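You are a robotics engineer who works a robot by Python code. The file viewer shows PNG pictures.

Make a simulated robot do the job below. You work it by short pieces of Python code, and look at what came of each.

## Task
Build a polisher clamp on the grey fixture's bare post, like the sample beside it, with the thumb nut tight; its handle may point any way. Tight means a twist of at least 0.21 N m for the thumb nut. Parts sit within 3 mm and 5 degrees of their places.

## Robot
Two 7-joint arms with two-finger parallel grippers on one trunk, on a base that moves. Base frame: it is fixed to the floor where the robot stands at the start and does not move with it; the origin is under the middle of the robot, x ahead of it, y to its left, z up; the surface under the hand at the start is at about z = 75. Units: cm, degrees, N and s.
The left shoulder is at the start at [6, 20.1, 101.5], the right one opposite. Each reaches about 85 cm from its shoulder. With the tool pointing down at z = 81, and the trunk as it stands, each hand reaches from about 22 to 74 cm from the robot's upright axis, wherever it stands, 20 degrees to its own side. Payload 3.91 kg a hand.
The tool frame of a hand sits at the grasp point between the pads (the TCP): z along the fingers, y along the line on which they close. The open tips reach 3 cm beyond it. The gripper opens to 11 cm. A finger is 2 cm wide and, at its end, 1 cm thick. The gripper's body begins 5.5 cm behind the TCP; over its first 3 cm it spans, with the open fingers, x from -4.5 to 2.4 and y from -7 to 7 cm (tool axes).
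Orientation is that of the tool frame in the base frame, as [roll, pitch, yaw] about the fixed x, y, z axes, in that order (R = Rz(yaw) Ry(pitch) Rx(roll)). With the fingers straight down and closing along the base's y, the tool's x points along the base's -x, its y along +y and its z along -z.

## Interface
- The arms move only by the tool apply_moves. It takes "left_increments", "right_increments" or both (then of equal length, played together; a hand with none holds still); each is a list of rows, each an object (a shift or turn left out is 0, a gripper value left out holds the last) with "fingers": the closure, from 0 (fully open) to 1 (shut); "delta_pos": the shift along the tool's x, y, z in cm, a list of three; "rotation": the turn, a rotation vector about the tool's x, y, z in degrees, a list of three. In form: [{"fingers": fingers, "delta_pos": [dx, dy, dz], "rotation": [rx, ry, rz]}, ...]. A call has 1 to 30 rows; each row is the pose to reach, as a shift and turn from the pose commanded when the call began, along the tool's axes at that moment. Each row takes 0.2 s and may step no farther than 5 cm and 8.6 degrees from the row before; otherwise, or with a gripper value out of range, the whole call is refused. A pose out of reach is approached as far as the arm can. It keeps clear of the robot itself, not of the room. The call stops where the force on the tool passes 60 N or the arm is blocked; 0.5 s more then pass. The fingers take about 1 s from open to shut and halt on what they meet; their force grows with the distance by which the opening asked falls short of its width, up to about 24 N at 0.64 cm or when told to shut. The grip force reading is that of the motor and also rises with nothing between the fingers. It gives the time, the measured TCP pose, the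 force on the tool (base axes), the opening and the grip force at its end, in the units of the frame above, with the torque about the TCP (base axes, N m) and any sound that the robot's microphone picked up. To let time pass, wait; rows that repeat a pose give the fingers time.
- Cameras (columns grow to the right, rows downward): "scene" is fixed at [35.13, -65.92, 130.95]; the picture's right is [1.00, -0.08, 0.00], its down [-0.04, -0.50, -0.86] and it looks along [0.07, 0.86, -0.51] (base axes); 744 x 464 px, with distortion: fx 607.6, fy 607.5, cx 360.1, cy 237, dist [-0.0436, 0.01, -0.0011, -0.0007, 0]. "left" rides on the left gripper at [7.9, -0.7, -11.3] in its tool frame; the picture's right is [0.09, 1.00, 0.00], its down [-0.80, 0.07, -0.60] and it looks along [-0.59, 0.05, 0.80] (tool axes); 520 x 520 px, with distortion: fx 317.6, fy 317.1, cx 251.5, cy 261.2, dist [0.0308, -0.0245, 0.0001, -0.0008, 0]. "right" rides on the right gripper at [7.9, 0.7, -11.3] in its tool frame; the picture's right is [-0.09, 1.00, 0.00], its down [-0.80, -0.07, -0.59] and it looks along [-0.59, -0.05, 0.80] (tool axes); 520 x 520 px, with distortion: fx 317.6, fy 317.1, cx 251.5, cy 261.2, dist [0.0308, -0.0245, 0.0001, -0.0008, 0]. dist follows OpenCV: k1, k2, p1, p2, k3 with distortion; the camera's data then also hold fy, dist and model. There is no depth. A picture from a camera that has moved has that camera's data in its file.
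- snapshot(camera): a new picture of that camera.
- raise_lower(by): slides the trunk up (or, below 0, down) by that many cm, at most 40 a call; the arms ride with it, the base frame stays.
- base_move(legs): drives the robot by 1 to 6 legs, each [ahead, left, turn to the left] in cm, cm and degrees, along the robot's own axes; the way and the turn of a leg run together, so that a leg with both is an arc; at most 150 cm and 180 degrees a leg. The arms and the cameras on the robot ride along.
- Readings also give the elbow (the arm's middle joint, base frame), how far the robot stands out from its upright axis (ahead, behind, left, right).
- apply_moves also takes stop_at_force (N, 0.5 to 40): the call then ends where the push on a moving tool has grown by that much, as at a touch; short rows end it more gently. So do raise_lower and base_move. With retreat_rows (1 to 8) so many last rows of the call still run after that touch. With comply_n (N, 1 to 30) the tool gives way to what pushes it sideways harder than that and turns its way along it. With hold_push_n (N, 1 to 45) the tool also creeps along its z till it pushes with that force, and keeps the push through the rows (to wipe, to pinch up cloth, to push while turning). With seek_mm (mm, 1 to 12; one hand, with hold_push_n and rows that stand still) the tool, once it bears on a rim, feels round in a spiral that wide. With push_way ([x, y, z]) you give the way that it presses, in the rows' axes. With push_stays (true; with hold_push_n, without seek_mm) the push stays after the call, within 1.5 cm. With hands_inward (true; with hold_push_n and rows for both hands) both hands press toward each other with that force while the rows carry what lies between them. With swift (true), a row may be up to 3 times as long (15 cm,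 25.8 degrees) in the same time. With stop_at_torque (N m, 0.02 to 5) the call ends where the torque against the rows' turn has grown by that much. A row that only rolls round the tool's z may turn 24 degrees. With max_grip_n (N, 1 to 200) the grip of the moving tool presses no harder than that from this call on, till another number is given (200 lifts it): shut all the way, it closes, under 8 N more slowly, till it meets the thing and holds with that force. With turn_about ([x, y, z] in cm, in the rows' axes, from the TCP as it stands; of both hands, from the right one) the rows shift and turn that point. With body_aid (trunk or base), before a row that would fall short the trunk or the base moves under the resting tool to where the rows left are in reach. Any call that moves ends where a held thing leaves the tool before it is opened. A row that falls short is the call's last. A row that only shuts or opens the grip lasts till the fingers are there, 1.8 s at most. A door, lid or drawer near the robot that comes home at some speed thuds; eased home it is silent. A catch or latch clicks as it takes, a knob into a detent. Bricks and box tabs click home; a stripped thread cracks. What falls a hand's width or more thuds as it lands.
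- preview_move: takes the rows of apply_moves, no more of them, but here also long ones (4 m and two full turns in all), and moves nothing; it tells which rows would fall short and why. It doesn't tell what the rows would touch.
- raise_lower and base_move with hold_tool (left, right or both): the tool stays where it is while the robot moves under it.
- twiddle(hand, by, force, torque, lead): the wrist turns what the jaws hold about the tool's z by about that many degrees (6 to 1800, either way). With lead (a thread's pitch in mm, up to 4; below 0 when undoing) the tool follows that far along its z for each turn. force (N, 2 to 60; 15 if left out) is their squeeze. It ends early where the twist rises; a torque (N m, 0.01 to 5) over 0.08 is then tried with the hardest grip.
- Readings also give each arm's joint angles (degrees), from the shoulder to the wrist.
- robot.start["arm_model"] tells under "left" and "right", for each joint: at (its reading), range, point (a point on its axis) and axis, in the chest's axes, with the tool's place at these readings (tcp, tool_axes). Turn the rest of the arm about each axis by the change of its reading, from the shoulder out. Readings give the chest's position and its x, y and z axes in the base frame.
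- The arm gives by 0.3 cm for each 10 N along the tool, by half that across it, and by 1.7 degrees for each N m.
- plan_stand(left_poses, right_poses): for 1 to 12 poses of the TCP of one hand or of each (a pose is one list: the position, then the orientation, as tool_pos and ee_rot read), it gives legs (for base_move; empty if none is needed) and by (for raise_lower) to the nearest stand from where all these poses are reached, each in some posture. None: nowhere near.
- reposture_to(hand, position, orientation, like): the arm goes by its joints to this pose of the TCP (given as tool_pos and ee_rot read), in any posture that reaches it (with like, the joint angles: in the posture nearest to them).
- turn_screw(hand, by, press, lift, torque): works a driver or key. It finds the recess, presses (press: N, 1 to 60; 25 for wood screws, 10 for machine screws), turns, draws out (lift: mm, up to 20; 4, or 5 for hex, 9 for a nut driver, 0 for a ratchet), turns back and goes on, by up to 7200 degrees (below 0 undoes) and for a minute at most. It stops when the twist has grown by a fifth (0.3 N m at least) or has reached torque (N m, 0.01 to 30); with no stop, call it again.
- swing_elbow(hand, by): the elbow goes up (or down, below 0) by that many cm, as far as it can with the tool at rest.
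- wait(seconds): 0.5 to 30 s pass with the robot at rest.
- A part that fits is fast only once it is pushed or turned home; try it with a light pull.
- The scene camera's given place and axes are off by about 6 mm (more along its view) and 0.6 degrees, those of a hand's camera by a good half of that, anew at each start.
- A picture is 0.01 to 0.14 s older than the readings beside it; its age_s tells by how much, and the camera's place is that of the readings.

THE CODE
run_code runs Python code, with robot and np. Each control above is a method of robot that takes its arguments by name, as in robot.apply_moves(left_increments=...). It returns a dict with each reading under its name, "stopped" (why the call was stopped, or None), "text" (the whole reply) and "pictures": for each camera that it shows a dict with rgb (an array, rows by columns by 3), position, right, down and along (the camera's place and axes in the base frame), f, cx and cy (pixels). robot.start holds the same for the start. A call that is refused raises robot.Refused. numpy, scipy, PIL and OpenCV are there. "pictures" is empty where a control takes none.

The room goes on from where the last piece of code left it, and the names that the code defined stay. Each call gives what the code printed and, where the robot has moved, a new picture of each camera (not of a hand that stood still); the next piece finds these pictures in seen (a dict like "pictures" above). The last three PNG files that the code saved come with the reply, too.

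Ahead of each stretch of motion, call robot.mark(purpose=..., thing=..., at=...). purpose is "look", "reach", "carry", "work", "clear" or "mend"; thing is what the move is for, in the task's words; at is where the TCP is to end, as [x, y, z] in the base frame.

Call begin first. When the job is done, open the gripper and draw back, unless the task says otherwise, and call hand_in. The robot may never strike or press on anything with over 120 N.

Request:
begin()

```text
The code runs in /workdir/runs/start0.
t: 0.0
left_tool_pos: [43.61, 9.52, 104.05]
left_ee_rot: [-180.0, 0.0, 180.0]
left_force: [0.1, 0.1, 0.4]
left_torque: [-0.01, 0.0, 0.0]
left_finger_gap: 10.98
left_gripper_force: 0.1
left_joint angles: [-24.4, 22.9, 1.6, 92.1, -19.3, 75.0, 32.6]
left_elbow: [17.61, 25.8, 132.9]
right_tool_pos: [40.26, -19.31, 105.12]
right_ee_rot: [180.0, -0.1, -180.0]
right_force: [-0.9, -0.2, -0.4]
right_torque: [0.02, 0.0, -0.01]
right_finger_gap: 11.0
right_gripper_force: 0.1
right_joint angles: [-9.9, 10.2, 5.9, 100.2, -20.9, 76.2, 21.9]
right_elbow: [11.86, -30.71, 132.86]
trunk travel left (down, up): [-45.9, 13.1]
robot x, y, heading: [-0.06, -0.34, -0.0]
stands out: [48.7, 28.7, 32.7, 37.6]
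chest position: [0.15, 0.06, 101.59]
chest axes: [[1.0, 0.0, -0.0016], [0.0, 1.0, 0.0002], [0.0016, -0.0002, 1.0]]
at 0 s; pictures: scene, right, left
```

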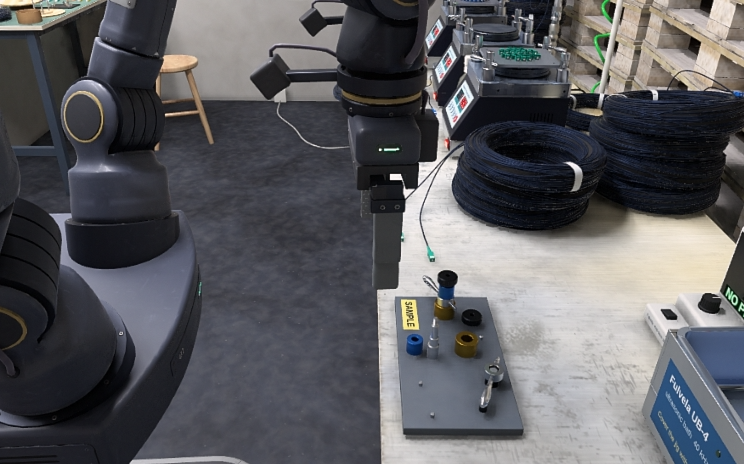

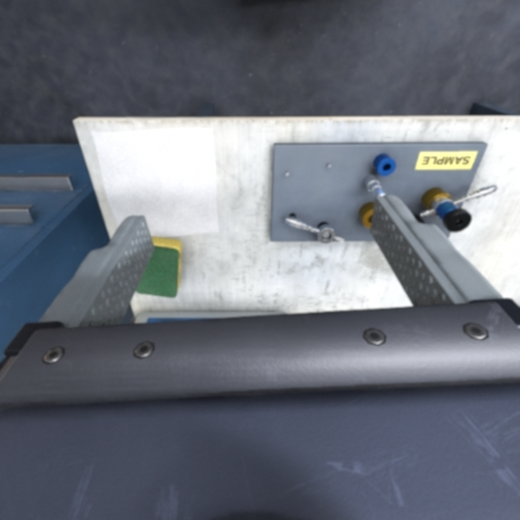

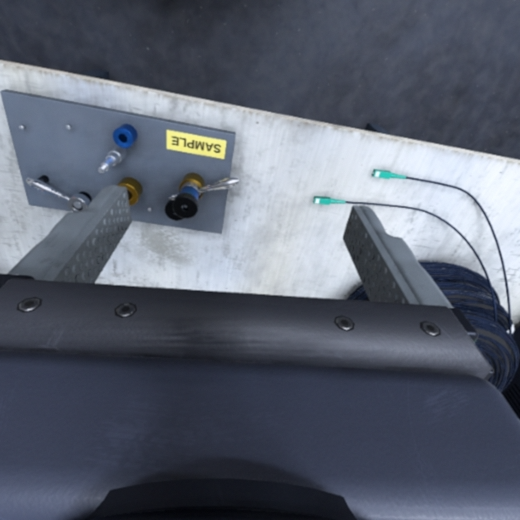

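```python
from PIL import Image
import cv2
print(robot.start.keys())
P=robot.start['pictures']
for k,v in P.items():
    print(k,{a:b for a,b in v.items() if a!='rgb'})
def crop(p,box,s,name):
    im=Image.fromarray(np.asarray(p['rgb']).astype(np.uint8)).crop(box)
    im=im.resize((int(im.width*s),int(im.height*s)),Image.BICUBIC); im.save(name)
crop(P['scene'],(385,255,535,445),6,'a.png')
crop(P['right'],(260,125,510,260),5,'b.png')
crop(P['left'],(0,80,250,245),5,'c.png')
print(robot.start['arm_model'])
```

```text
dict_keys(['stopped', 'text', 't', 'left_tool_pos', 'left_ee_rot', 'left_force', 'left_torque', 'left_finger_gap', 'left_gripper_force', 'left_joint angles', 'left_elbow', 'right_tool_pos', 'right_ee_rot', 'right_force', 'right_torque', 'right_finger_gap', 'right_gripper_force', 'right_joint angles', 'right_elbow', 'trunk travel left (down, up)', 'robot x, y, heading', 'stands out', 'chest position', 'chest axes', 'pictures', 'arm_model'])
scene {'position': array([ 35.13, -65.92, 130.95]), 'right': array([ 0.9971, -0.0763,  0.    ]), 'down': array([-0.0386, -0.5039, -0.8629]), 'along': array([ 0.0659,  0.8604, -0.5054]), 'f': 607.6, 'cx': 360.1, 'cy': 237.0, 'fy': 607.5, 'dist': array([-0.0436,  0.01  , -0.0011, -0.0007,  0.    ]), 'model': 'radial', 'age_s': 0.046}
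right {'position': array([ 32.36, -18.69, 116.42]), 'right': array([ 0.0876,  0.9961, -0.001 ]), 'down': array([ 0.8012, -0.0699,  0.5943]), 'along': array([ 0.592 , -0.0529, -0.8042]), 'f': 317.6, 'cx': 251.5, 'cy': 261.2, 'fy': 317.1, 'dist': array([ 0.0308, -0.0245,  0.0001, -0.0008,  0.    ]), 'model': 'radial', 'age_s': 0.019}
left {'position': array([ 35.49,   8.83, 115.27]), 'right': array([-8.88e-02,  9.96e-01,  7.00e-04]), 'down': array([0.8013, 0.071 , 0.594 ]), 'along': array([ 0.5915,  0.0533, -0.8045]), 'f': 317.6, 'cx': 251.5, 'cy': 261.2, 'fy': 317.1, 'dist': array([ 0.0308, -0.0245,  0.0001, -0.0008,  0.    ]), 'model': 'radial', 'age_s': 0.028}
{'left': {'at': [-24.38, 22.86, 1.6, 92.06, -19.29, 74.99, 32.56], 'range': [[-129.0, 129.0], [-84.0, 118.0], [-147.0, 147.0], [2.0, 152.0], [-164.0, 164.0], [-115.0, 115.0], [-172.0, 172.0]], 'point': [[5.86, 14.64, -15.09], [5.84, 20.17, 0.03], [9.41, 21.85, 9.37], [17.75, 25.76, 31.16], [25.88, 20.57, 28.59], [43.16, 9.54, 23.14], [43.18, 9.54, 16.14]], 'axis': [[-0.0015, 0.3431, 0.9393], [0.4133, 0.8555, -0.3119], [-0.3523, -0.1656, -0.9211], [0.4366, 0.8415, -0.3183], [-0.8146, 0.5199, 0.2571], [0.5382, 0.8428, 0.001], [-0.0022, 0.0002, 1.0]], 'slides': [False, False, False, False, False, False, False], 'tcp': [43.21, 9.54, 2.64], 'tool_axes': [[-1.0, 0.0, -0.0022], [0.0, 1.0, -0.0002], [0.0022, -0.0002, -1.0]]}, 'right': {'at': [-9.89, 10.15, 5.86, 100.24, -20.93, 76.23, 21.92], 'range': [[-129.0, 129.0], [-84.0, 118.0], [-147.0, 147.0], [2.0, 152.0], [-164.0, 164.0], [-115.0, 115.0], [-172.0, 172.0]], 'point': [[5.86, -14.6, -15.08], [5.84, -20.12, 0.04], [7.59, -23.25, 9.52], [11.66, -30.56, 31.65], [20.66, -26.93, 29.29], [39.78, -19.24, 24.28], [39.8, -19.24, 17.28]], 'axis': [[0.0015, 0.3427, -0.9395],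 [-0.1723, 0.9255, 0.3373], [0.1721, -0.3089, 0.9354], [-0.2705, 0.8983, 0.3464], [0.9015, 0.3626, -0.2363], [-0.3733, 0.9277, -0.0008], [0.002, -0.0001, -1.0]], 'slides': [False, False, False, False, False, False, False], 'tcp': [39.83, -19.24, 3.78], 'tool_axes': [[-1.0, 0.0, -0.002], [0.0, 1.0, -0.0001], [0.002, -0.0001, -1.0]]}}
at 0 s; pictures: a.png, b.png, c.png
```

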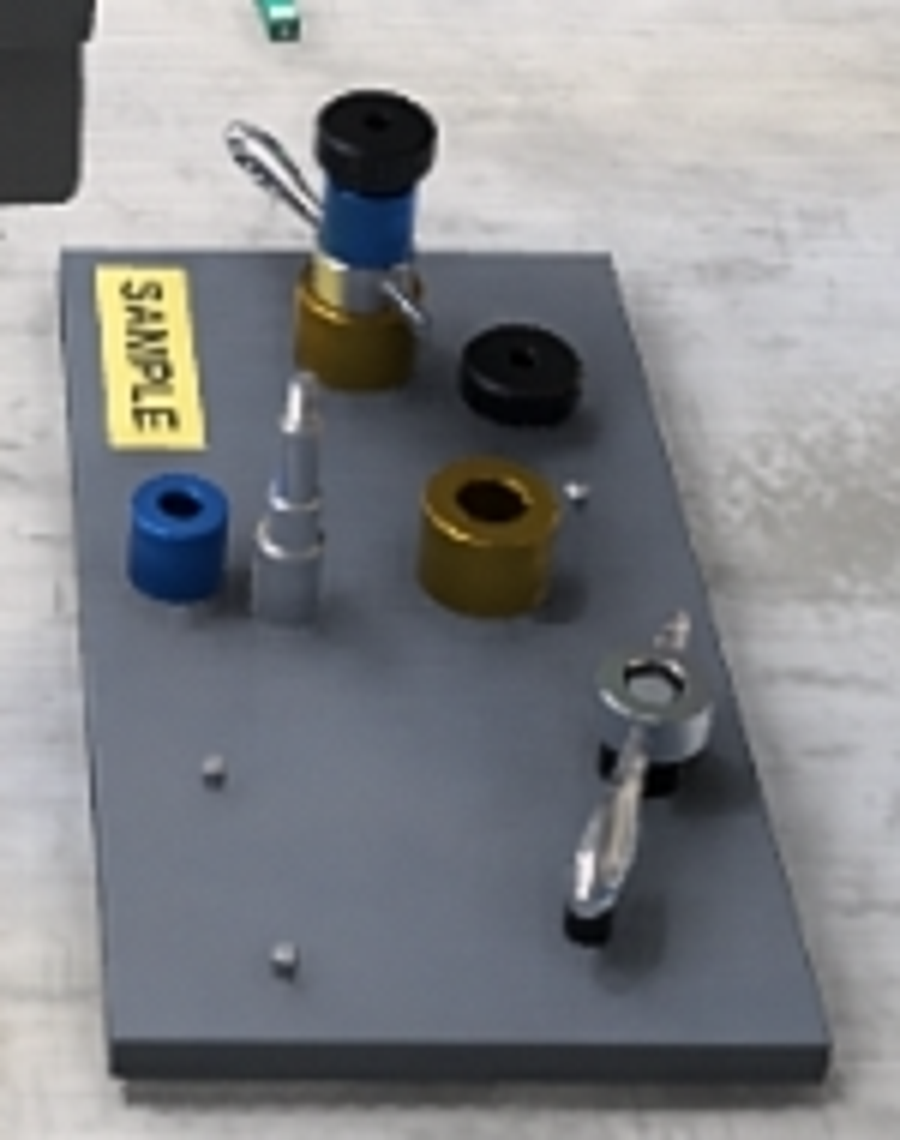

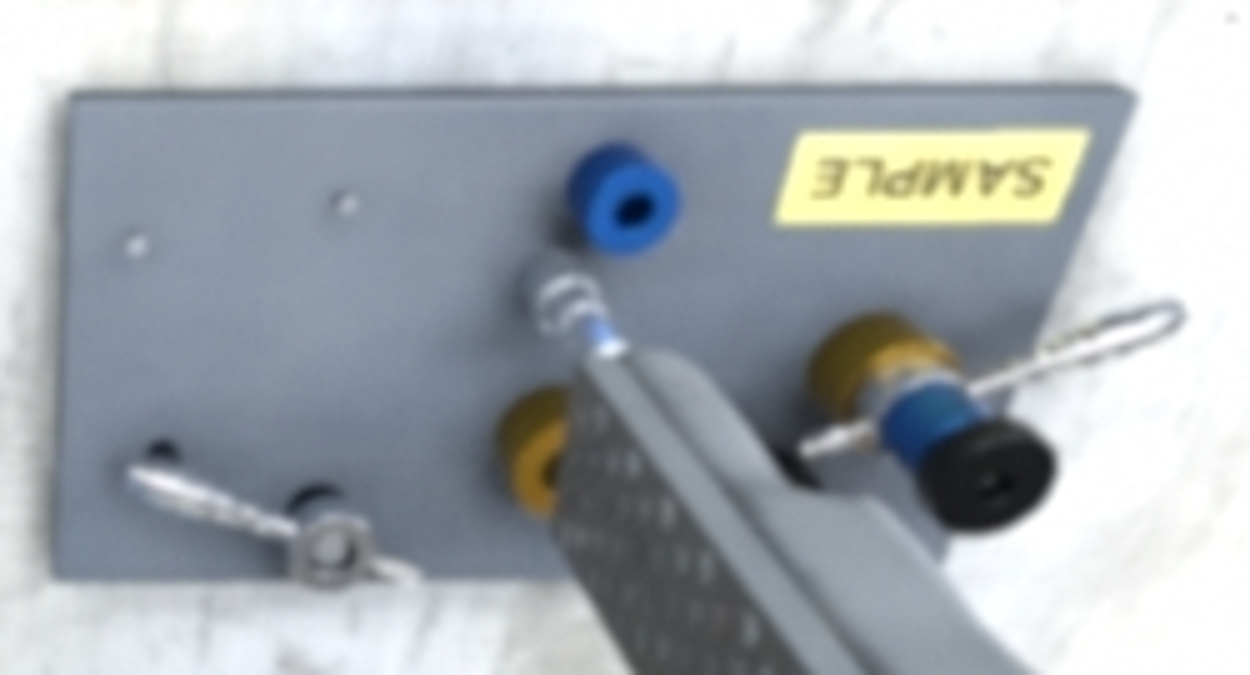

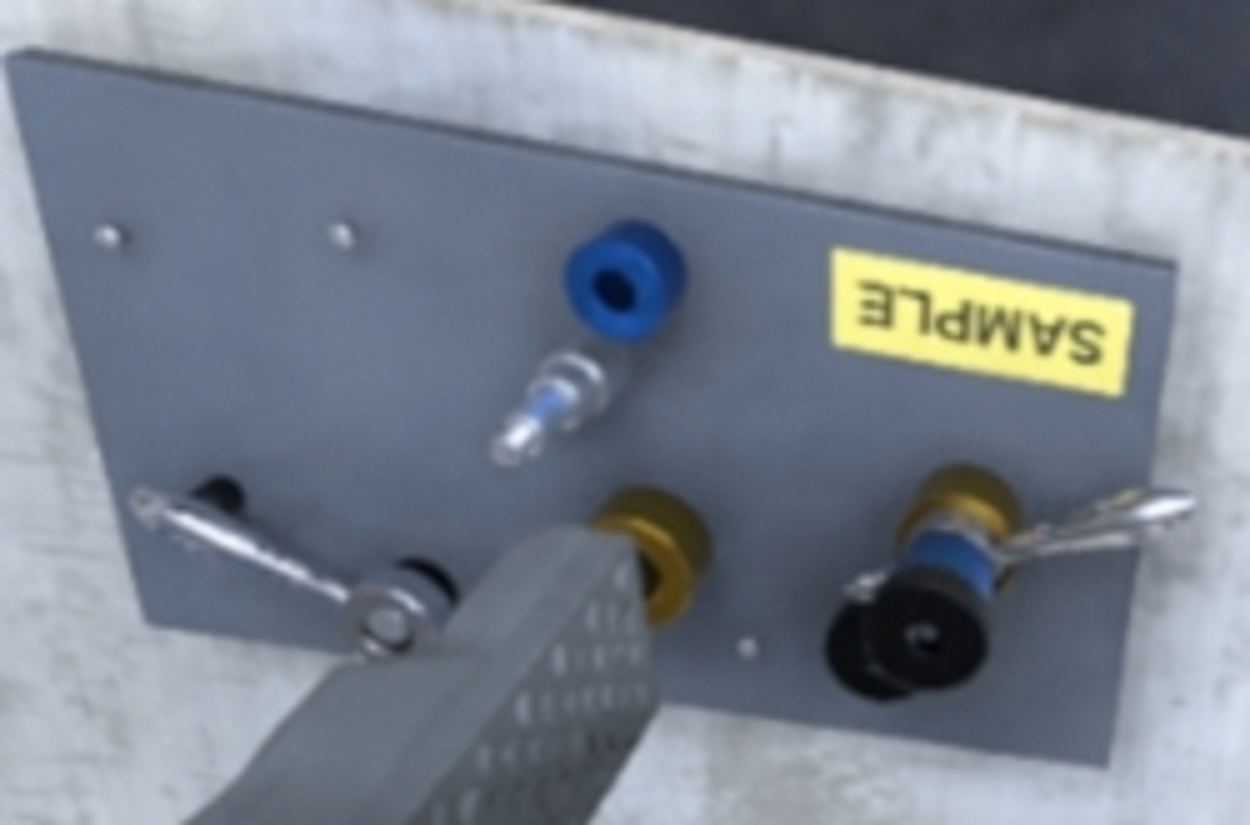

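```python
from scipy.spatial.transform import Rotation as Rot
def K(p): return np.array([[p['f'],0,p['cx']],[0,p['fy'],p['cy']],[0,0,1.]])
def Rc(p):
    M=np.array([p['right'],p['down'],p['along']],float)
    u,s,vt=np.linalg.svd(M); return u@vt
def ray(p,uv):
    n=cv2.undistortPoints(np.array([[uv]],float),K(p),np.array(p['dist'],float))[0,0]
    d=Rc(p).T@np.array([n[0],n[1],1.]); return np.array(p['position'],float),d/np.linalg.norm(d)
def proj(p,X):
    X=np.atleast_2d(np.array(X,float)); c=(X-np.array(p['position']))@Rc(p).T
    return cv2.projectPoints(c,np.zeros(3),np.zeros(3),K(p),np.array(p['dist'],float))[0][:,0]
def onz(p,uv,z):
    o,d=ray(p,uv); return o+d*(z-o[2])/d[2]
def tri(obs):
    A=np.zeros((3,3));b=np.zeros(3)
    for p,uv in obs:
        o,d=ray(p,uv);M=np.eye(3)-np.outer(d,d);A+=M;b+=M@o
    X=np.linalg.solve(A,b)
    return X,[np.round(proj(p,X)[0]-uv,1) for p,uv in obs]
S=lambda x,y:(P['scene'],(385+x/6-.5,255+y/6-.5))
Rr=lambda x,y:(P['right'],(260+x/5-.5,125+y/5-.5))
L=lambda x,y:(P['left'],(0+x/5-.5,80+y/5-.5))
np.set_printoptions(precision=2,suppress=True)
pts={'bluetop':[S(178,503),Rr(632,208),L(614,289)],
'posttip':[S(303,378),L(508,450)],
'samplenut':[S(378,121),Rr(992,484),L(923,639)],
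'ring':[S(653,682),Rr(332,552),L(386,624)],
'pin1':[S(213,768),Rr(345,204),L(342,235)],
'pin2':[S(284,955),Rr(136,245),L(108,237)],
'pin3':[S(577,489),L(747,647)],
'c_nearleft':[S(110,1040),Rr(72,98),L(7,57)],
'c_nearright':[S(830,1045),Rr(54,578),L(148,623)],
'c_farleft':[S(62,250),Rr(1136,96),L(1176,268)],
'c_farright':[S(611,254),L(1108,768)],
'handletip':[S(590,908),Rr(128,474),L(135,502)],
'stub':[S(680,615),Rr(420,577)],
'shandletip':[S(232,128),Rr(1184,311),L(1194,502)],
'sstub':[S(423,322),Rr(802,448),L(846,592)],
}
for k,o in pts.items(): print(k,*tri(o))
sn={}
for c in ['scene','right','left']:
    r=robot.snapshot(camera=c); print(r.keys() if c=='scene' else '')
```

```text
bluetop [46.9  -4.24 79.07] [array([-0.8, -1.2]), array([-2. , -2.2]), array([1.2, 3.3])]
posttip [49.06 -5.54 83.1 ] [array([-1.8,  0.7]), array([0.3, 2.5])]
samplenut [52.34  3.05 83.95] [array([-1.7, -0.7]), array([-2.6, -1.8]), array([0.9, 3.7])]
ring [ 55.67 -10.96  79.31] [array([-1.6, -1.2]), array([-2.4, -2.5]), array([1.6, 3.9])]
pin1 [ 46.78 -10.68  77.39] [array([-0.5, -1.5]), array([-2.2, -2.4]), array([1.7, 3.1])]
pin2 [ 47.34 -15.89  77.38] [array([-0.6, -1.6]), array([-2.4, -2.6]), array([2.2, 3.5])]
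pin3 [56.26 -2.88 77.39] [array([-1.5,  0.8]), array([0.1, 1.8])]
c_nearleft [ 43.81 -17.25  76.77] [array([-0. , -1.4]), array([-2. , -2.4]), array([2. , 2.9])]
c_nearright [ 57.5  -18.51  76.78] [array([-1.1, -1.5]), array([-2.3, -2.2]), array([1.9, 3.1])]
c_farleft [45.88  7.92 77.23] [array([-1. , -1.2]), array([-2.3, -2.6]), array([0.6, 3.8])]
c_farright [59.55  6.68 76.82] [array([-1.6,  1. ]), array([0.1, 2. ])]
handletip [ 53.13 -16.39  78.71] [array([-0.9, -1.8]), array([-2.6, -2.4]), array([2.2, 3.3])]
stub [57.54 -7.95 78.32] [array([ 1.3, -1.1]), array([-0.5, -1.4])]
shandletip [50.17  8.72 80.18] [array([-0.9, -1.3]), array([-3. , -2.3]), array([0.8, 3.1])]
sstub [53.24  0.57 80.06] [array([-1.3, -1.2]), array([-2.8, -1.8]), array([1.2, 3. ])]
dict_keys(['stopped', 'text', 'taken', 'pictures'])
at 0 s; pictures: none, as the robot has not moved
```

```python
def avg(cam,n=8):
    ps=[robot.snapshot(camera=cam)['pictures'][cam] for i in range(n)]
    p=dict(ps[-1]); p['rgb']=np.mean([np.asarray(q['rgb'],float) for q in ps],0)
    p['sd']=np.std([np.asarray(q['rgb'],float) for q in ps],0).mean()
    return p
A0={c:avg(c) for c in ['scene','left','right']}
print([A0[c]['sd'] for c in A0])
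def crop(p,box,s,name,gamma=1.0,marks=None,lines=None):
    a=np.asarray(p['rgb'],np.float32)[box[1]:box[3],box[0]:box[2]]
    a=cv2.resize(a,None,fx=s,fy=s,interpolation=cv2.INTER_LANCZOS4)
    a=(255*(np.clip(a,0,255)/255)**gamma).astype(np.uint8).copy()
    f=lambda q:(np.array(q,float)-np.array(box[:2])+.5)*s-.5
    if lines is not None:
        for l in lines: cv2.polylines(a,[np.round(f(l)*16).astype(np.int32)],False,(255,0,0),1,cv2.LINE_AA,4)
    if marks is not None:
        for m in marks: cv2.circle(a,tuple(int(v) for v in np.round(f(m))),2,(0,255,0),-1)
    Image.fromarray(a).save(name)
crop(A0['scene'],(400,262,490,365),11,'a.png',.7)
crop(A0['scene'],(465,350,520,420),15,'b.png',.8)
crop(A0['left'],(85,115,155,210),12,'c.png',.8)
```

```text
[np.float64(0.6900695520440311), np.float64(5.139059093193989), np.float64(2.9209612907678677)]
at 0 s; pictures: a.png, b.png, c.png
```

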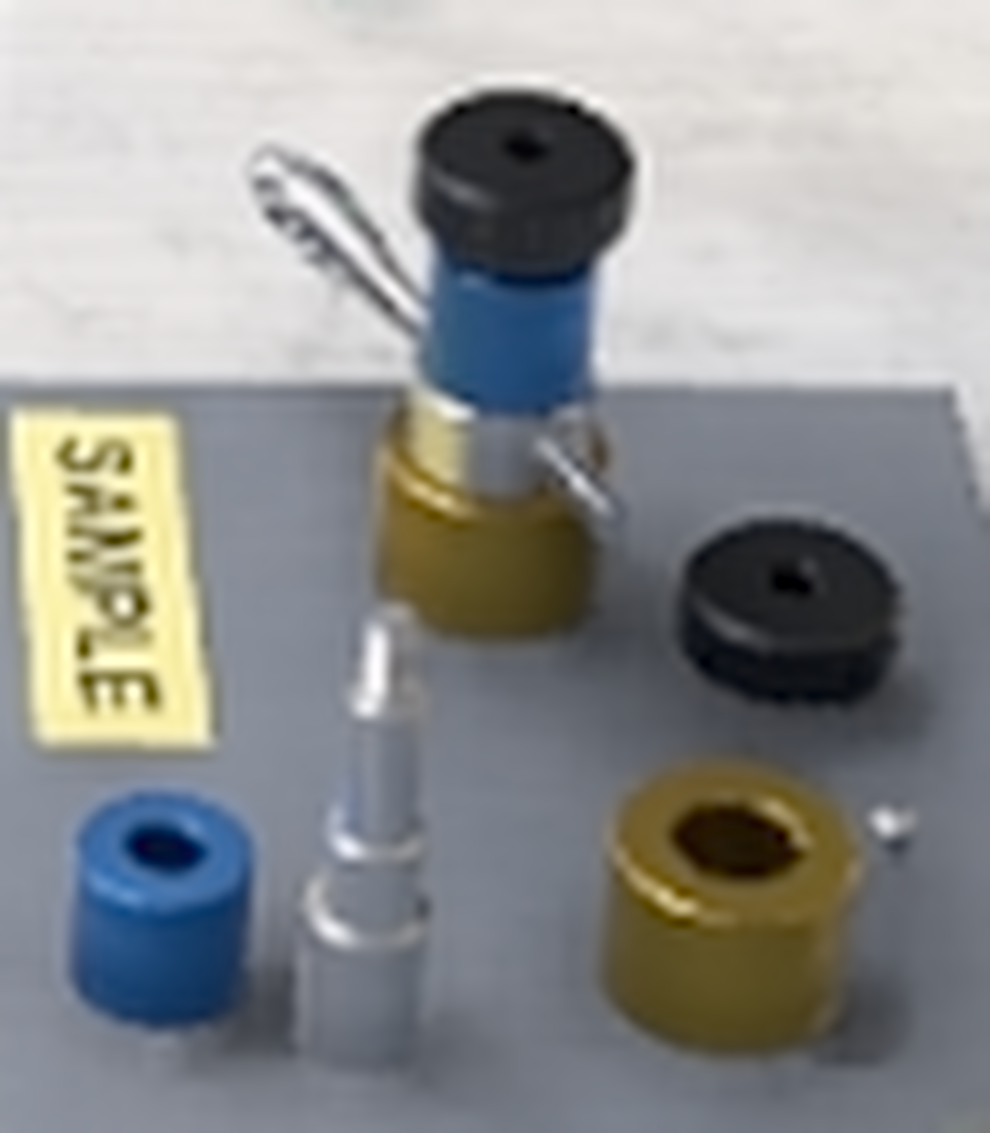

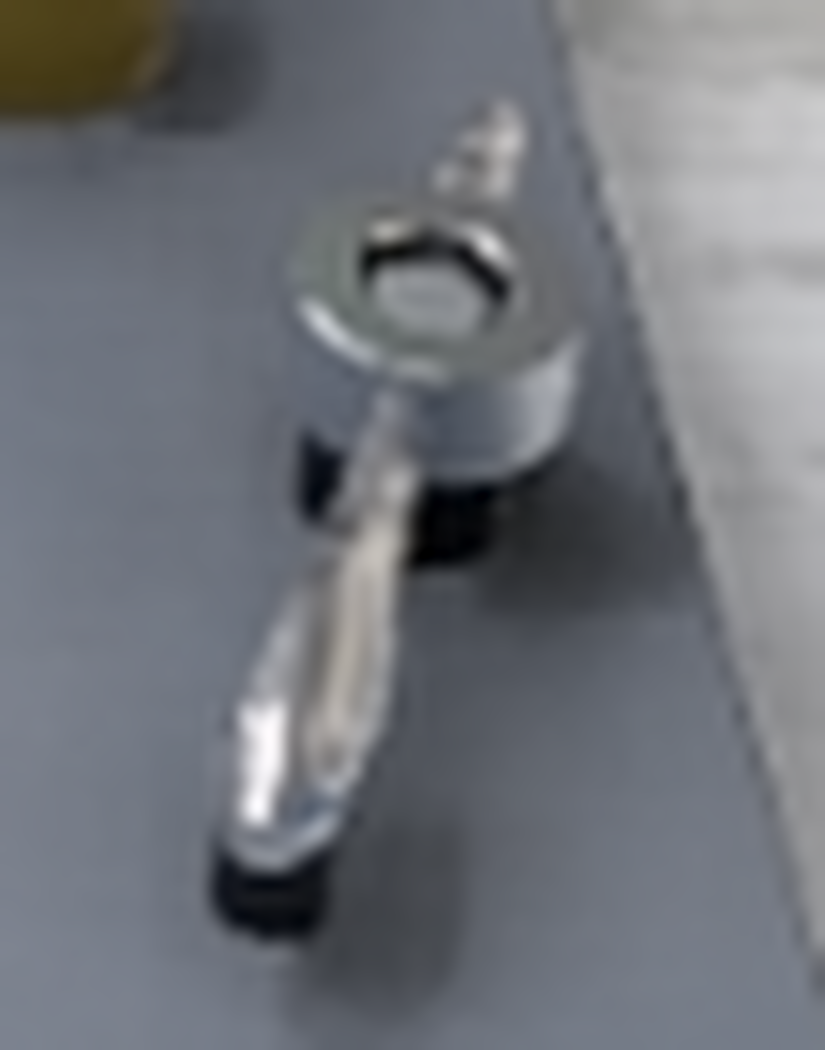

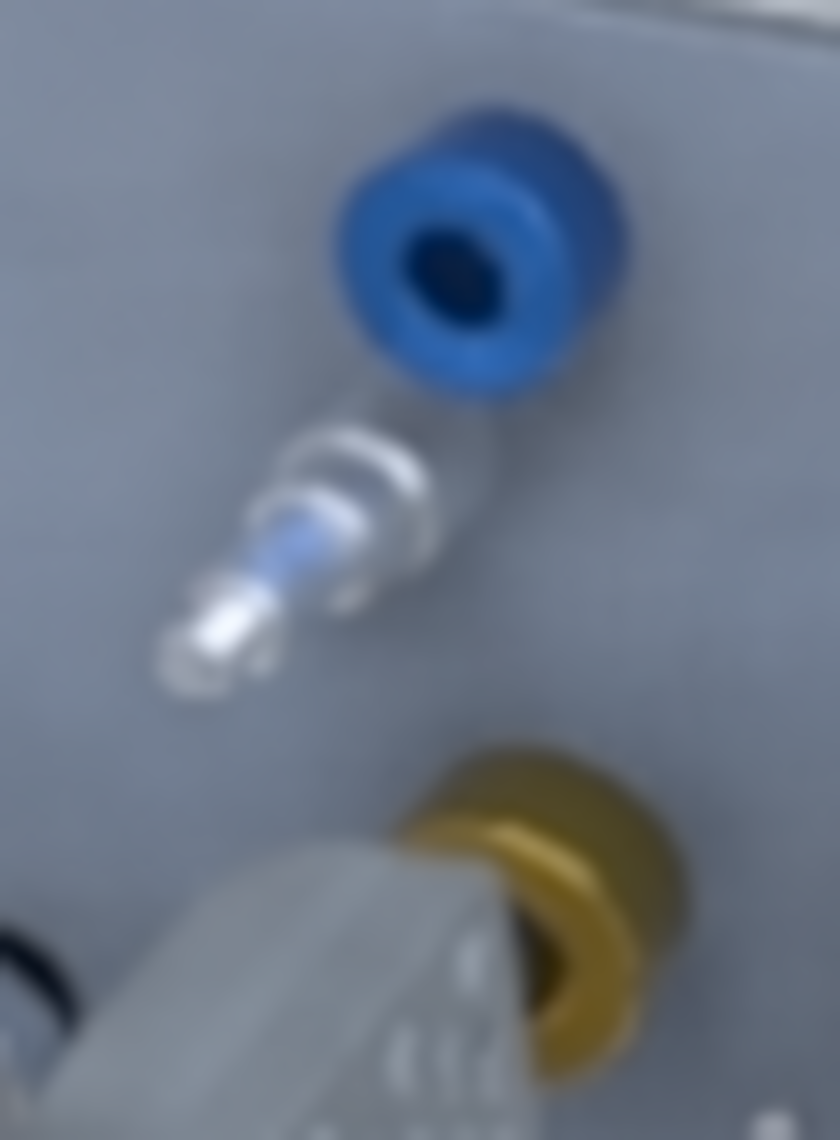

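```python
from scipy.optimize import least_squares
def corr(p,c):
    q=dict(p); R=Rc(p)
    q['position']=np.array(p['position'])+R.T@c[:3]
    R2=Rot.from_rotvec(np.radians(c[3:6])).as_matrix()@R
    q['right'],q['down'],q['along']=R2
    return q
names=['scene','right','left']
idx={id(P[n]):i for i,n in enumerate(names)}
use=[k for k in pts if k not in('stub','handletip','shandletip','sstub')]
X0=np.array([tri(pts[k])[0] for k in use])
def res(v):
    cs=v[:18].reshape(3,6);X=v[18:].reshape(-1,3);r=[]
    cams=[corr(P[n],cs[i]) for i,n in enumerate(names)]
    for k,x in zip(use,X):
        for p,uv in pts[k]: r+=list((proj(cams[idx[id(p)]],x)[0]-uv)/.35)
    r+=list(cs[0]/[.35,.35,.6,.35,.35,.35])+list(cs[1]/.2)+list(cs[2]/.2)
    zc=[X[use.index(k)][2] for k in use if k.startswith('c_')]
    r+=list((zc-np.mean(zc))/.05)
    return np.array(r)
s=least_squares(res,np.r_[np.zeros(18),X0.ravel()])
cs=s.x[:18].reshape(3,6);print(cs,s.cost)
for k,x in zip(use,s.x[18:].reshape(-1,3)):print(k,x)
C0={n:corr(A0[n],cs[i]) for i,n in enumerate(names)}
def circ(c,r,n=48):
    t=np.linspace(0,2*np.pi,n);return np.array(c)+r*np.c_[np.cos(t),np.sin(t),0*t]
Z=lambda x,y:(400+(x+.5)/11-.5,262+(y+.5)/11-.5)
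sc=C0['scene']
for nm,uv,z in [('gold',Z(738,840),79.1),('nut',Z(790,580),78.1),('blue',Z(166,845),79.0),('poststep',Z(368,908),79.1)]:
    print(nm,onz(sc,uv,z))
```

```text
[[-0.01  0.1   0.95  0.08  0.09  0.3 ]
 [-0.24 -0.19  0.06 -0.24  0.18  0.1 ]
 [ 0.14  0.27 -0.1   0.07  0.02  0.03]] 13.414729162956236
bluetop [46.86 -4.34 78.92]
posttip [49.09 -5.49 83.13]
samplenut [52.32  3.02 83.73]
ring [ 55.55 -11.05  79.32]
pin1 [ 46.72 -10.8   77.35]
pin2 [ 47.25 -16.01  77.43]
pin3 [56.25 -2.78 77.5 ]
c_nearleft [ 43.74 -17.36  76.84]
c_nearright [ 57.34 -18.57  76.89]
c_farleft [45.87  7.94 76.88]
c_farright [59.53  6.79 76.88]
gold [53.66 -4.94 79.1 ]
nut [55.82  1.23 78.1 ]
blue [46.9  -4.42 79.  ]
poststep [49.07 -5.83 79.1 ]
at 0 s; pictures: none, as the robot has not moved
```

```python
zp=76.88
def cyl(xy,z0,z1,r): return [circ([*xy,z0],r),circ([*xy,z1],r)]
def model():
    m=[]
    m+=cyl(G,zp,zp+2.2,1.5)+[circ([*G,zp+2.2],.83)]
    m+=cyl(B,zp,zp+2.0,1.1)+[circ([*B,zp+2.0],.48)]
    m+=cyl(N,zp,zp+1.2,1.5)
    m+=cyl(H,zp+1.2,zp+2.4,1.2)
    m+=cyl(PO,zp,zp+2.2,.8)+cyl(PO,zp+2.2,zp+3.4,.6)+cyl(PO,zp+3.4,zp+5.3,.45)+cyl(PO,zp+5.3,zp+6.3,.3)
    m+=cyl(SA,zp,zp+2.2,1.5)+cyl(SA,zp+2.2,zp+3.4,1.2)+cyl(SA,zp+3.4,zp+5.4,1.1)+cyl(SA,zp+5.6,zp+6.8,1.5)
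    return m
G=[53.66,-4.94];B=[46.88,-4.3];N=[55.82,1.23];H=[55.55,-11.1];PO=[49.08,-5.7];SA=[52.32,3.05]
crop(C0['scene'],(400,262,490,365),11,'a.png',.7,lines=[proj(C0['scene'],l) for l in model()])
crop(C0['left'],(60,115,210,225),8,'c.png',.8,lines=[proj(C0['left'],l) for l in model()])
crop(A0['left'],(0,170,520,340),2.5,'b.png',.8)
```

```text
at 0 s; pictures: a.png, c.png, b.png
```

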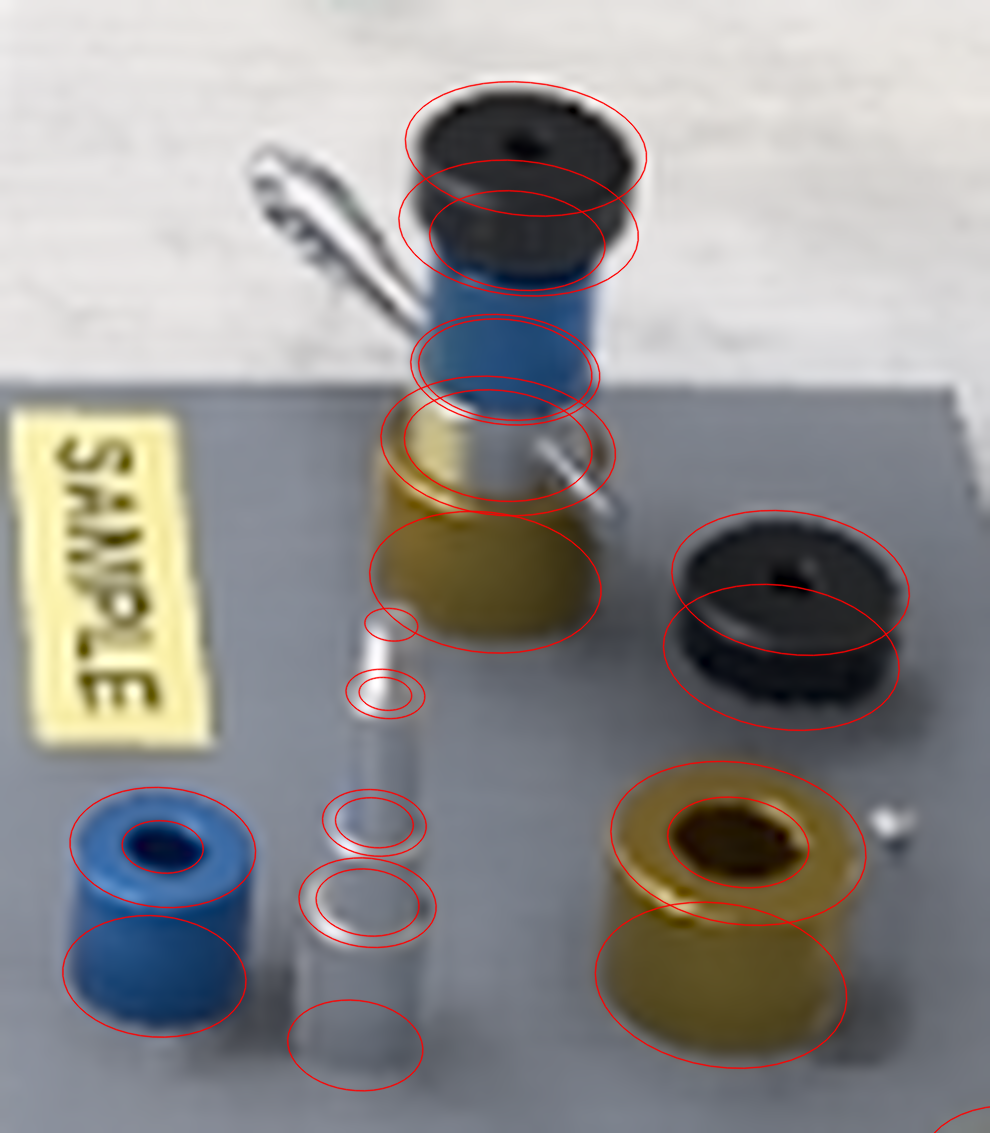

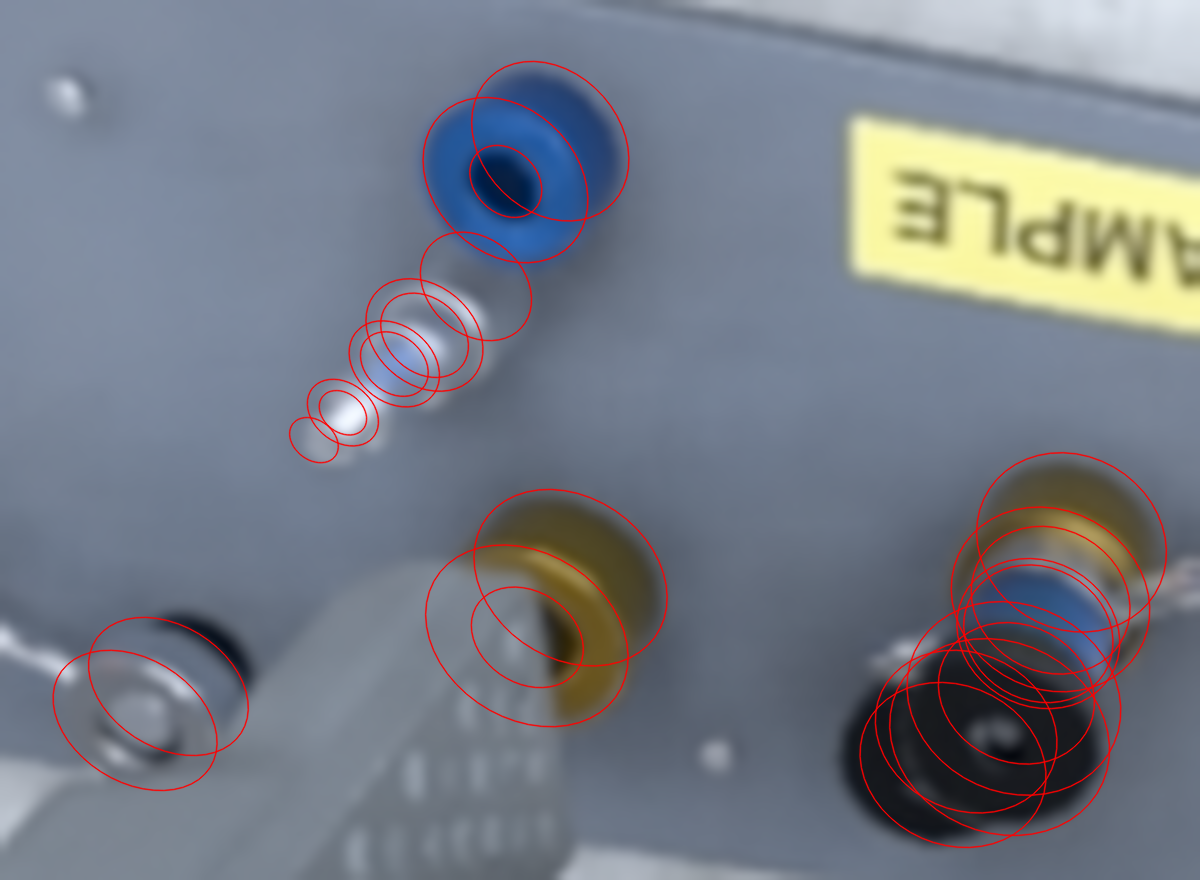

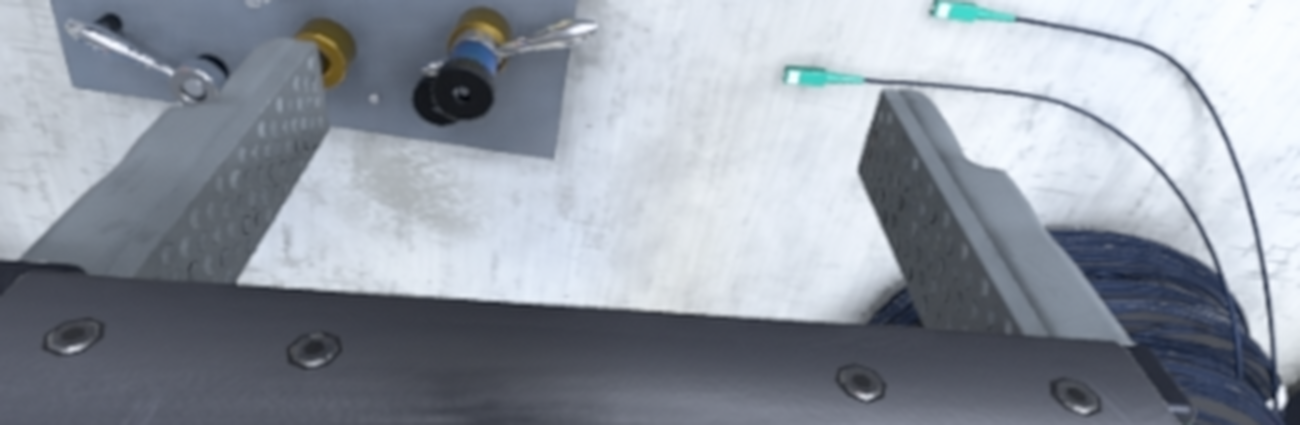

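```python
def Rtool(yaw): return Rot.from_euler('z',yaw,degrees=True).as_matrix()@np.diag([-1.,1,-1])
def Rof(e): return Rot.from_euler('xyz',e,degrees=True).as_matrix()
st=robot.start
print(st['left_tool_pos'],st['left_ee_rot'],repr(A0['left']['position'].tolist()),A0['left']['right'].tolist())
def fingers(pos,R,gap):
    out=[]
    for s_ in(-1,1):
        q=np.array([[1,gap/2,-2],[1,gap/2,3],[-1,gap/2,3],[-1,gap/2,-2]])*[1,s_,1]
        out.append(np.array(pos)+q@R.T)
        q=np.array([[1,gap/2,3],[1,gap/2+1,3],[-1,gap/2+1,3],[-1,gap/2,3]])*[1,s_,1]
        out.append(np.array(pos)+q@R.T)
    return out
fl=fingers(st['left_tool_pos'],Rof(st['left_ee_rot']),10.98)
crop(A0['left'],(70,170,150,290),9,'a.png',.8,lines=[proj(A0['left'],l) for l in fl])
crop(A0['left'],(330,190,410,310),9,'b.png',.8,lines=[proj(A0['left'],l) for l in fl])
fr=fingers(st['right_tool_pos'],Rof(st['right_ee_rot']),11)
crop(C0['scene'],(345,160,425,300),7,'c.png',.6,lines=[proj(C0['scene'],l) for l in fr+fl])
def rel(p0,R0,p,R,f=None):
    d={'delta_pos':[float(v) for v in R0.T@(np.array(p)-p0)],'rotation':[float(v) for v in np.degrees(Rot.from_matrix(R0.T@R).as_rotvec())]}
    if f is not None:d['fingers']=float(f)
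    return d
p0=np.array(st['left_tool_pos']);R0=Rof(st['left_ee_rot'])
way=[([53.66,-4.94,89],-26),([53.66,-4.94,80.5],-26),([49.1,-5.5,88],-26),([55.5,-11,88],-115),([55.5,-11,81],-115),([49.1,-5.5,88],-115),([46.9,-4.3,81],-26),([55.8,1.2,80.2],-26)]
print(robot.preview_move(left_increments=[rel(p0,R0,p,Rtool(y)) for p,y in way])['text'])
```

```text
[43.61, 9.52, 104.05] [-180.0, 0.0, 180.0] [35.49, 8.83, 115.27] [-0.0888, 0.996, 0.0007]
every row is in reach
at 0 s; pictures: scene, a.png, b.png, c.png
```

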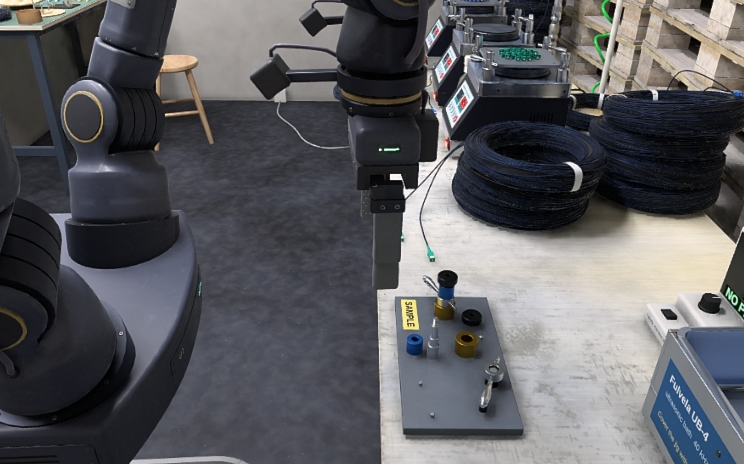

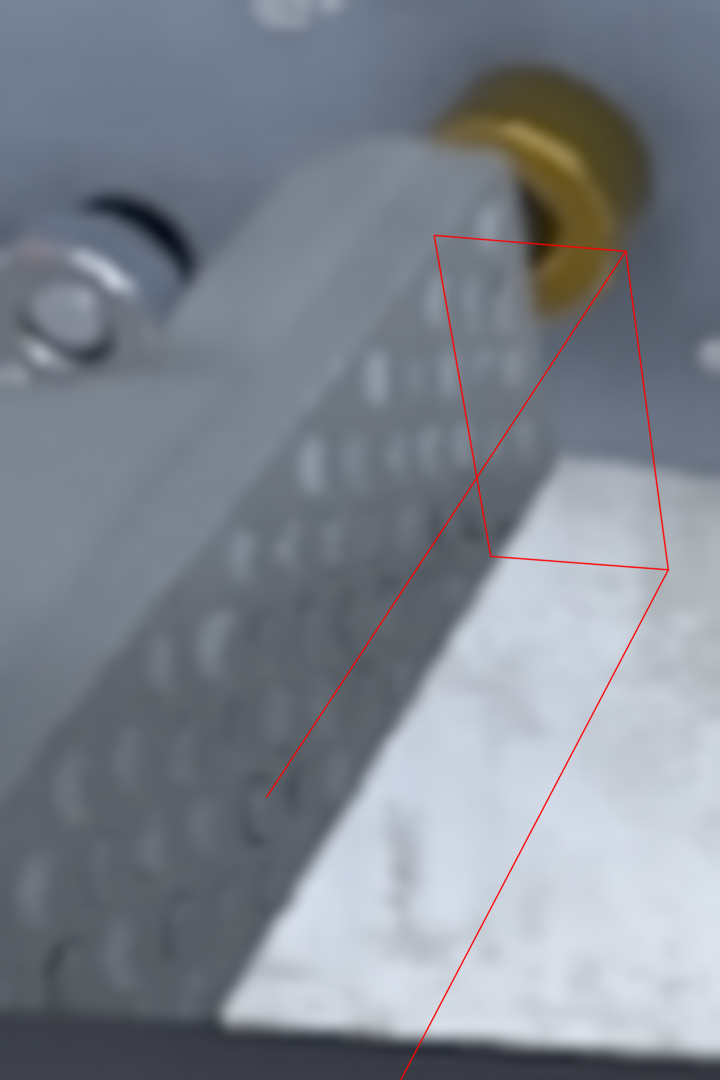

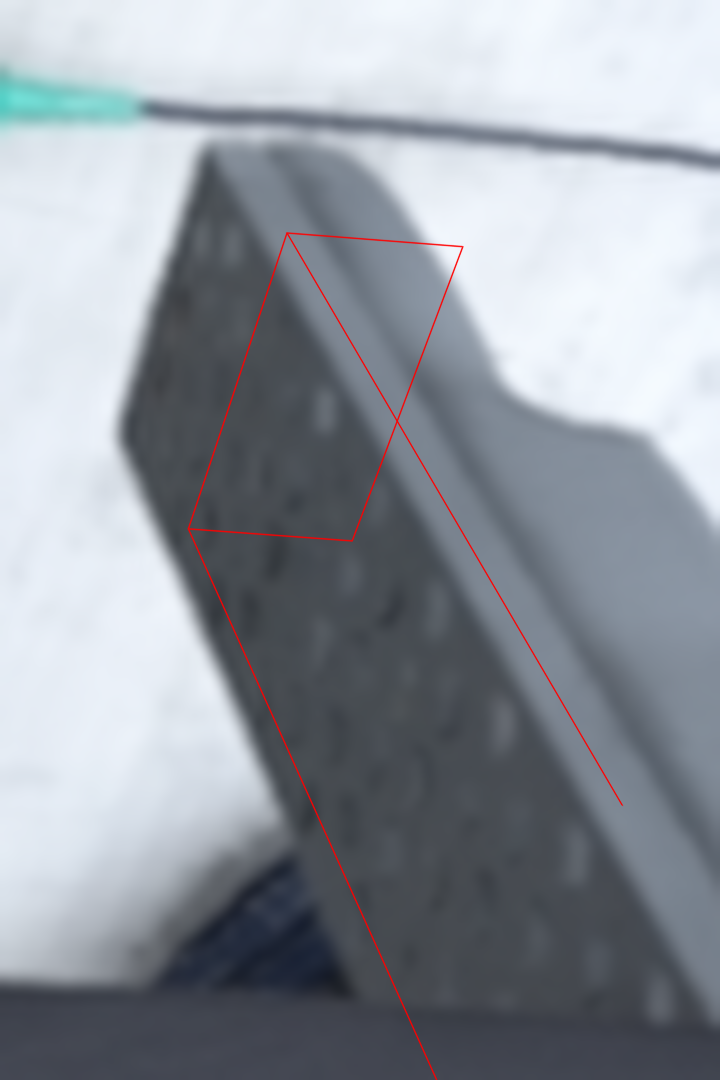

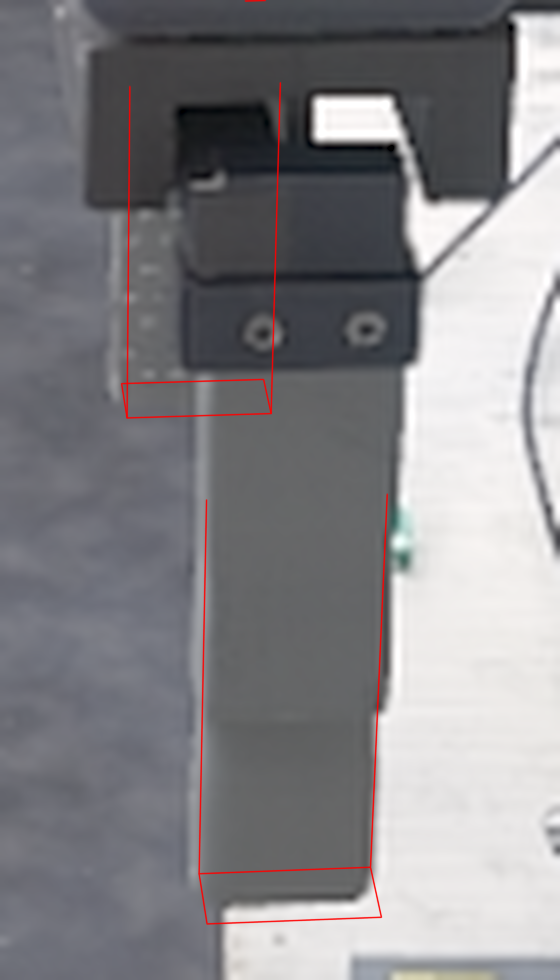

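```python
crop(A0['right'],(90,200,170,320),9,'a.png',.8,lines=[proj(A0['right'],l) for l in fr])
crop(A0['right'],(350,180,430,300),9,'b.png',.8,lines=[proj(A0['right'],l) for l in fr])
crop(C0['scene'],(380,20,460,180),6,'c.png',.6,lines=[proj(C0['scene'],l) for l in fr+fl])
print(robot.snapshot(camera='left')['text'])
```

```text
taken
at 0 s; pictures: a.png, b.png, c.png
```

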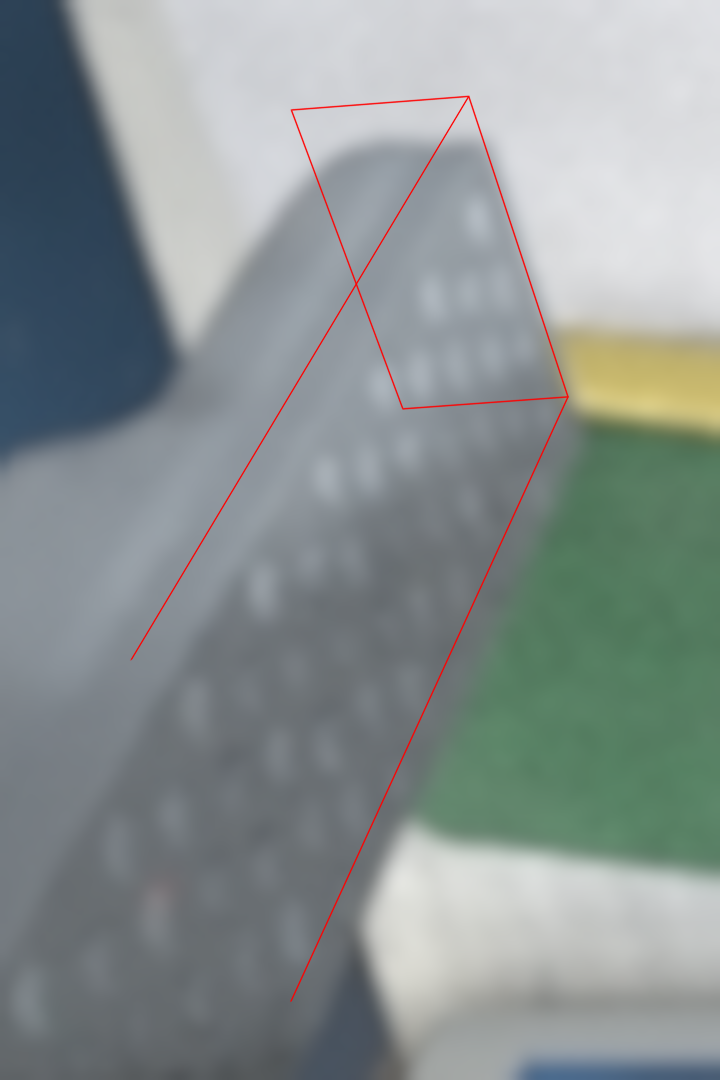

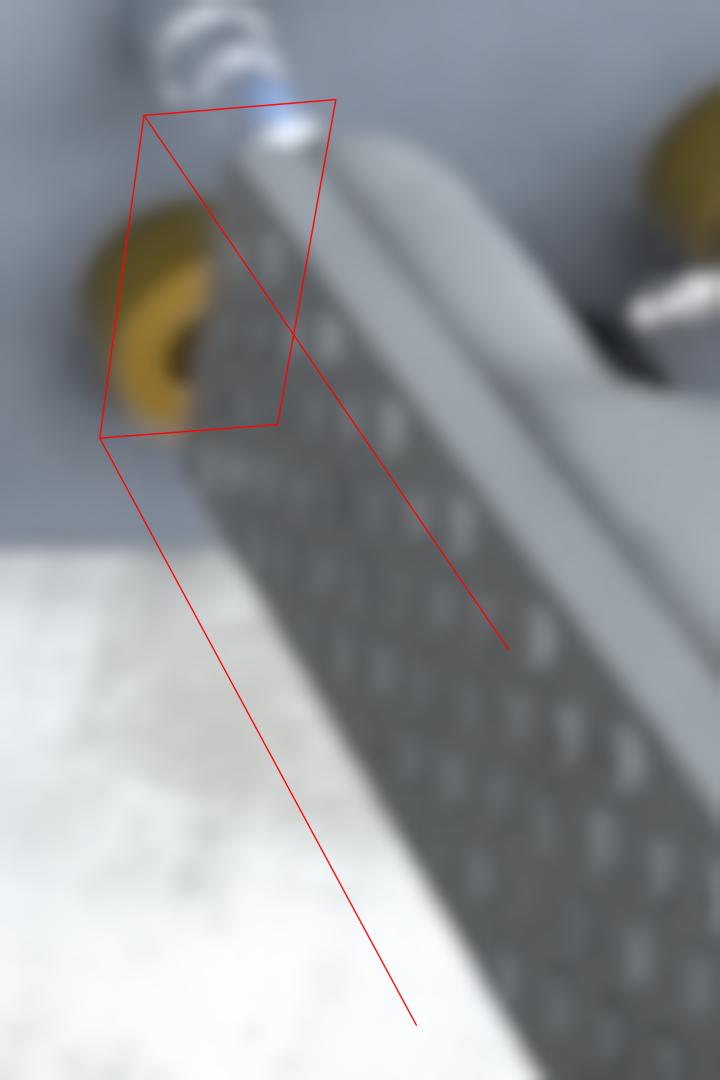

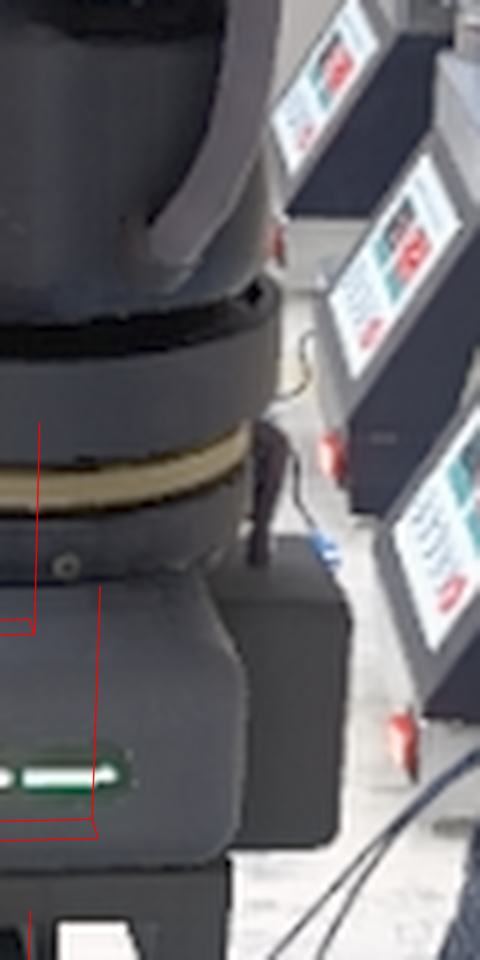

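```python
U=lambda box,s,x,y:np.array([box[0]+(x+.5)/s-.5,box[1]+(y+.5)/s-.5])
FL=[([1,-5.5,3],U((70,170),9,512,152)),([-1,-5.5,3],U((70,170),9,560,458)),([1,5.5,3],U((330,190),9,205,145)),([-1,5.5,3],U((330,190),9,118,436))]
FR=[([1,-5.5,3],U((90,200),9,487,142)),([-1,-5.5,3],U((90,200),9,585,435)),([1,5.5,3],U((350,180),9,238,150)),([-1,5.5,3],U((350,180),9,185,460))]
tl=np.array([43.45,9.53,104.05]);tr=np.array([40.2,-19.32,105.17])
def res2(v):
    r=list(res(v));cs=v[:18].reshape(3,6)
    for F,t,i in((FL,tl,2),(FR,tr,1)):
        c=corr(P[names[i]],cs[i])
        for q,uv in F:r+=list((proj(c,t+Rtool(0)@q)[0]-uv)/1.5)
    return np.array(r)
s=least_squares(res2,s.x)
cs=s.x[:18].reshape(3,6);print(cs,s.cost,res2(s.x)[-16:]*1.5)
for k,x in zip(use,s.x[18:].reshape(-1,3)):print(k,x)
C0={n:corr(A0[n],cs[i]) for i,n in enumerate(names)}
XW=dict(zip(use,s.x[18:].reshape(-1,3)));zp=XW['c_farleft'][2]
for nm,uv,z in [('gold',Z(738,840),zp+2.1),('nut',Z(790,580),zp+1.2)]:
    print(nm,onz(C0['scene'],uv,z))
```

```text
[[ 0.1   0.28  0.42  0.15 -0.    0.33]
 [-0.28 -0.2   0.35 -0.22  0.07  0.05]
 [ 0.49  0.36  0.1   0.11 -0.09 -0.  ]] 21.75217522990991 [ 0.34 -0.74  0.7   1.95  0.6  -1.17 -0.27  0.46  0.86 -1.38  0.98  0.09
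 -1.34 -0.43 -1.1   1.75]
bluetop [47.23 -4.1  78.22]
posttip [49.49 -5.27 82.5 ]
samplenut [52.77  3.36 83.1 ]
ring [ 56.04 -10.9   78.62]
pin1 [ 47.08 -10.65  76.63]
pin2 [ 47.62 -15.93  76.71]
pin3 [56.77 -2.51 76.77]
c_nearleft [ 44.06 -17.3   76.11]
c_nearright [ 57.85 -18.52  76.16]
c_farleft [46.24  8.38 76.13]
c_farright [60.11  7.22 76.13]
gold [54.2  -4.5  78.23]
nut [56.35  1.62 77.33]
at 0 s; pictures: none, as the robot has not moved
```

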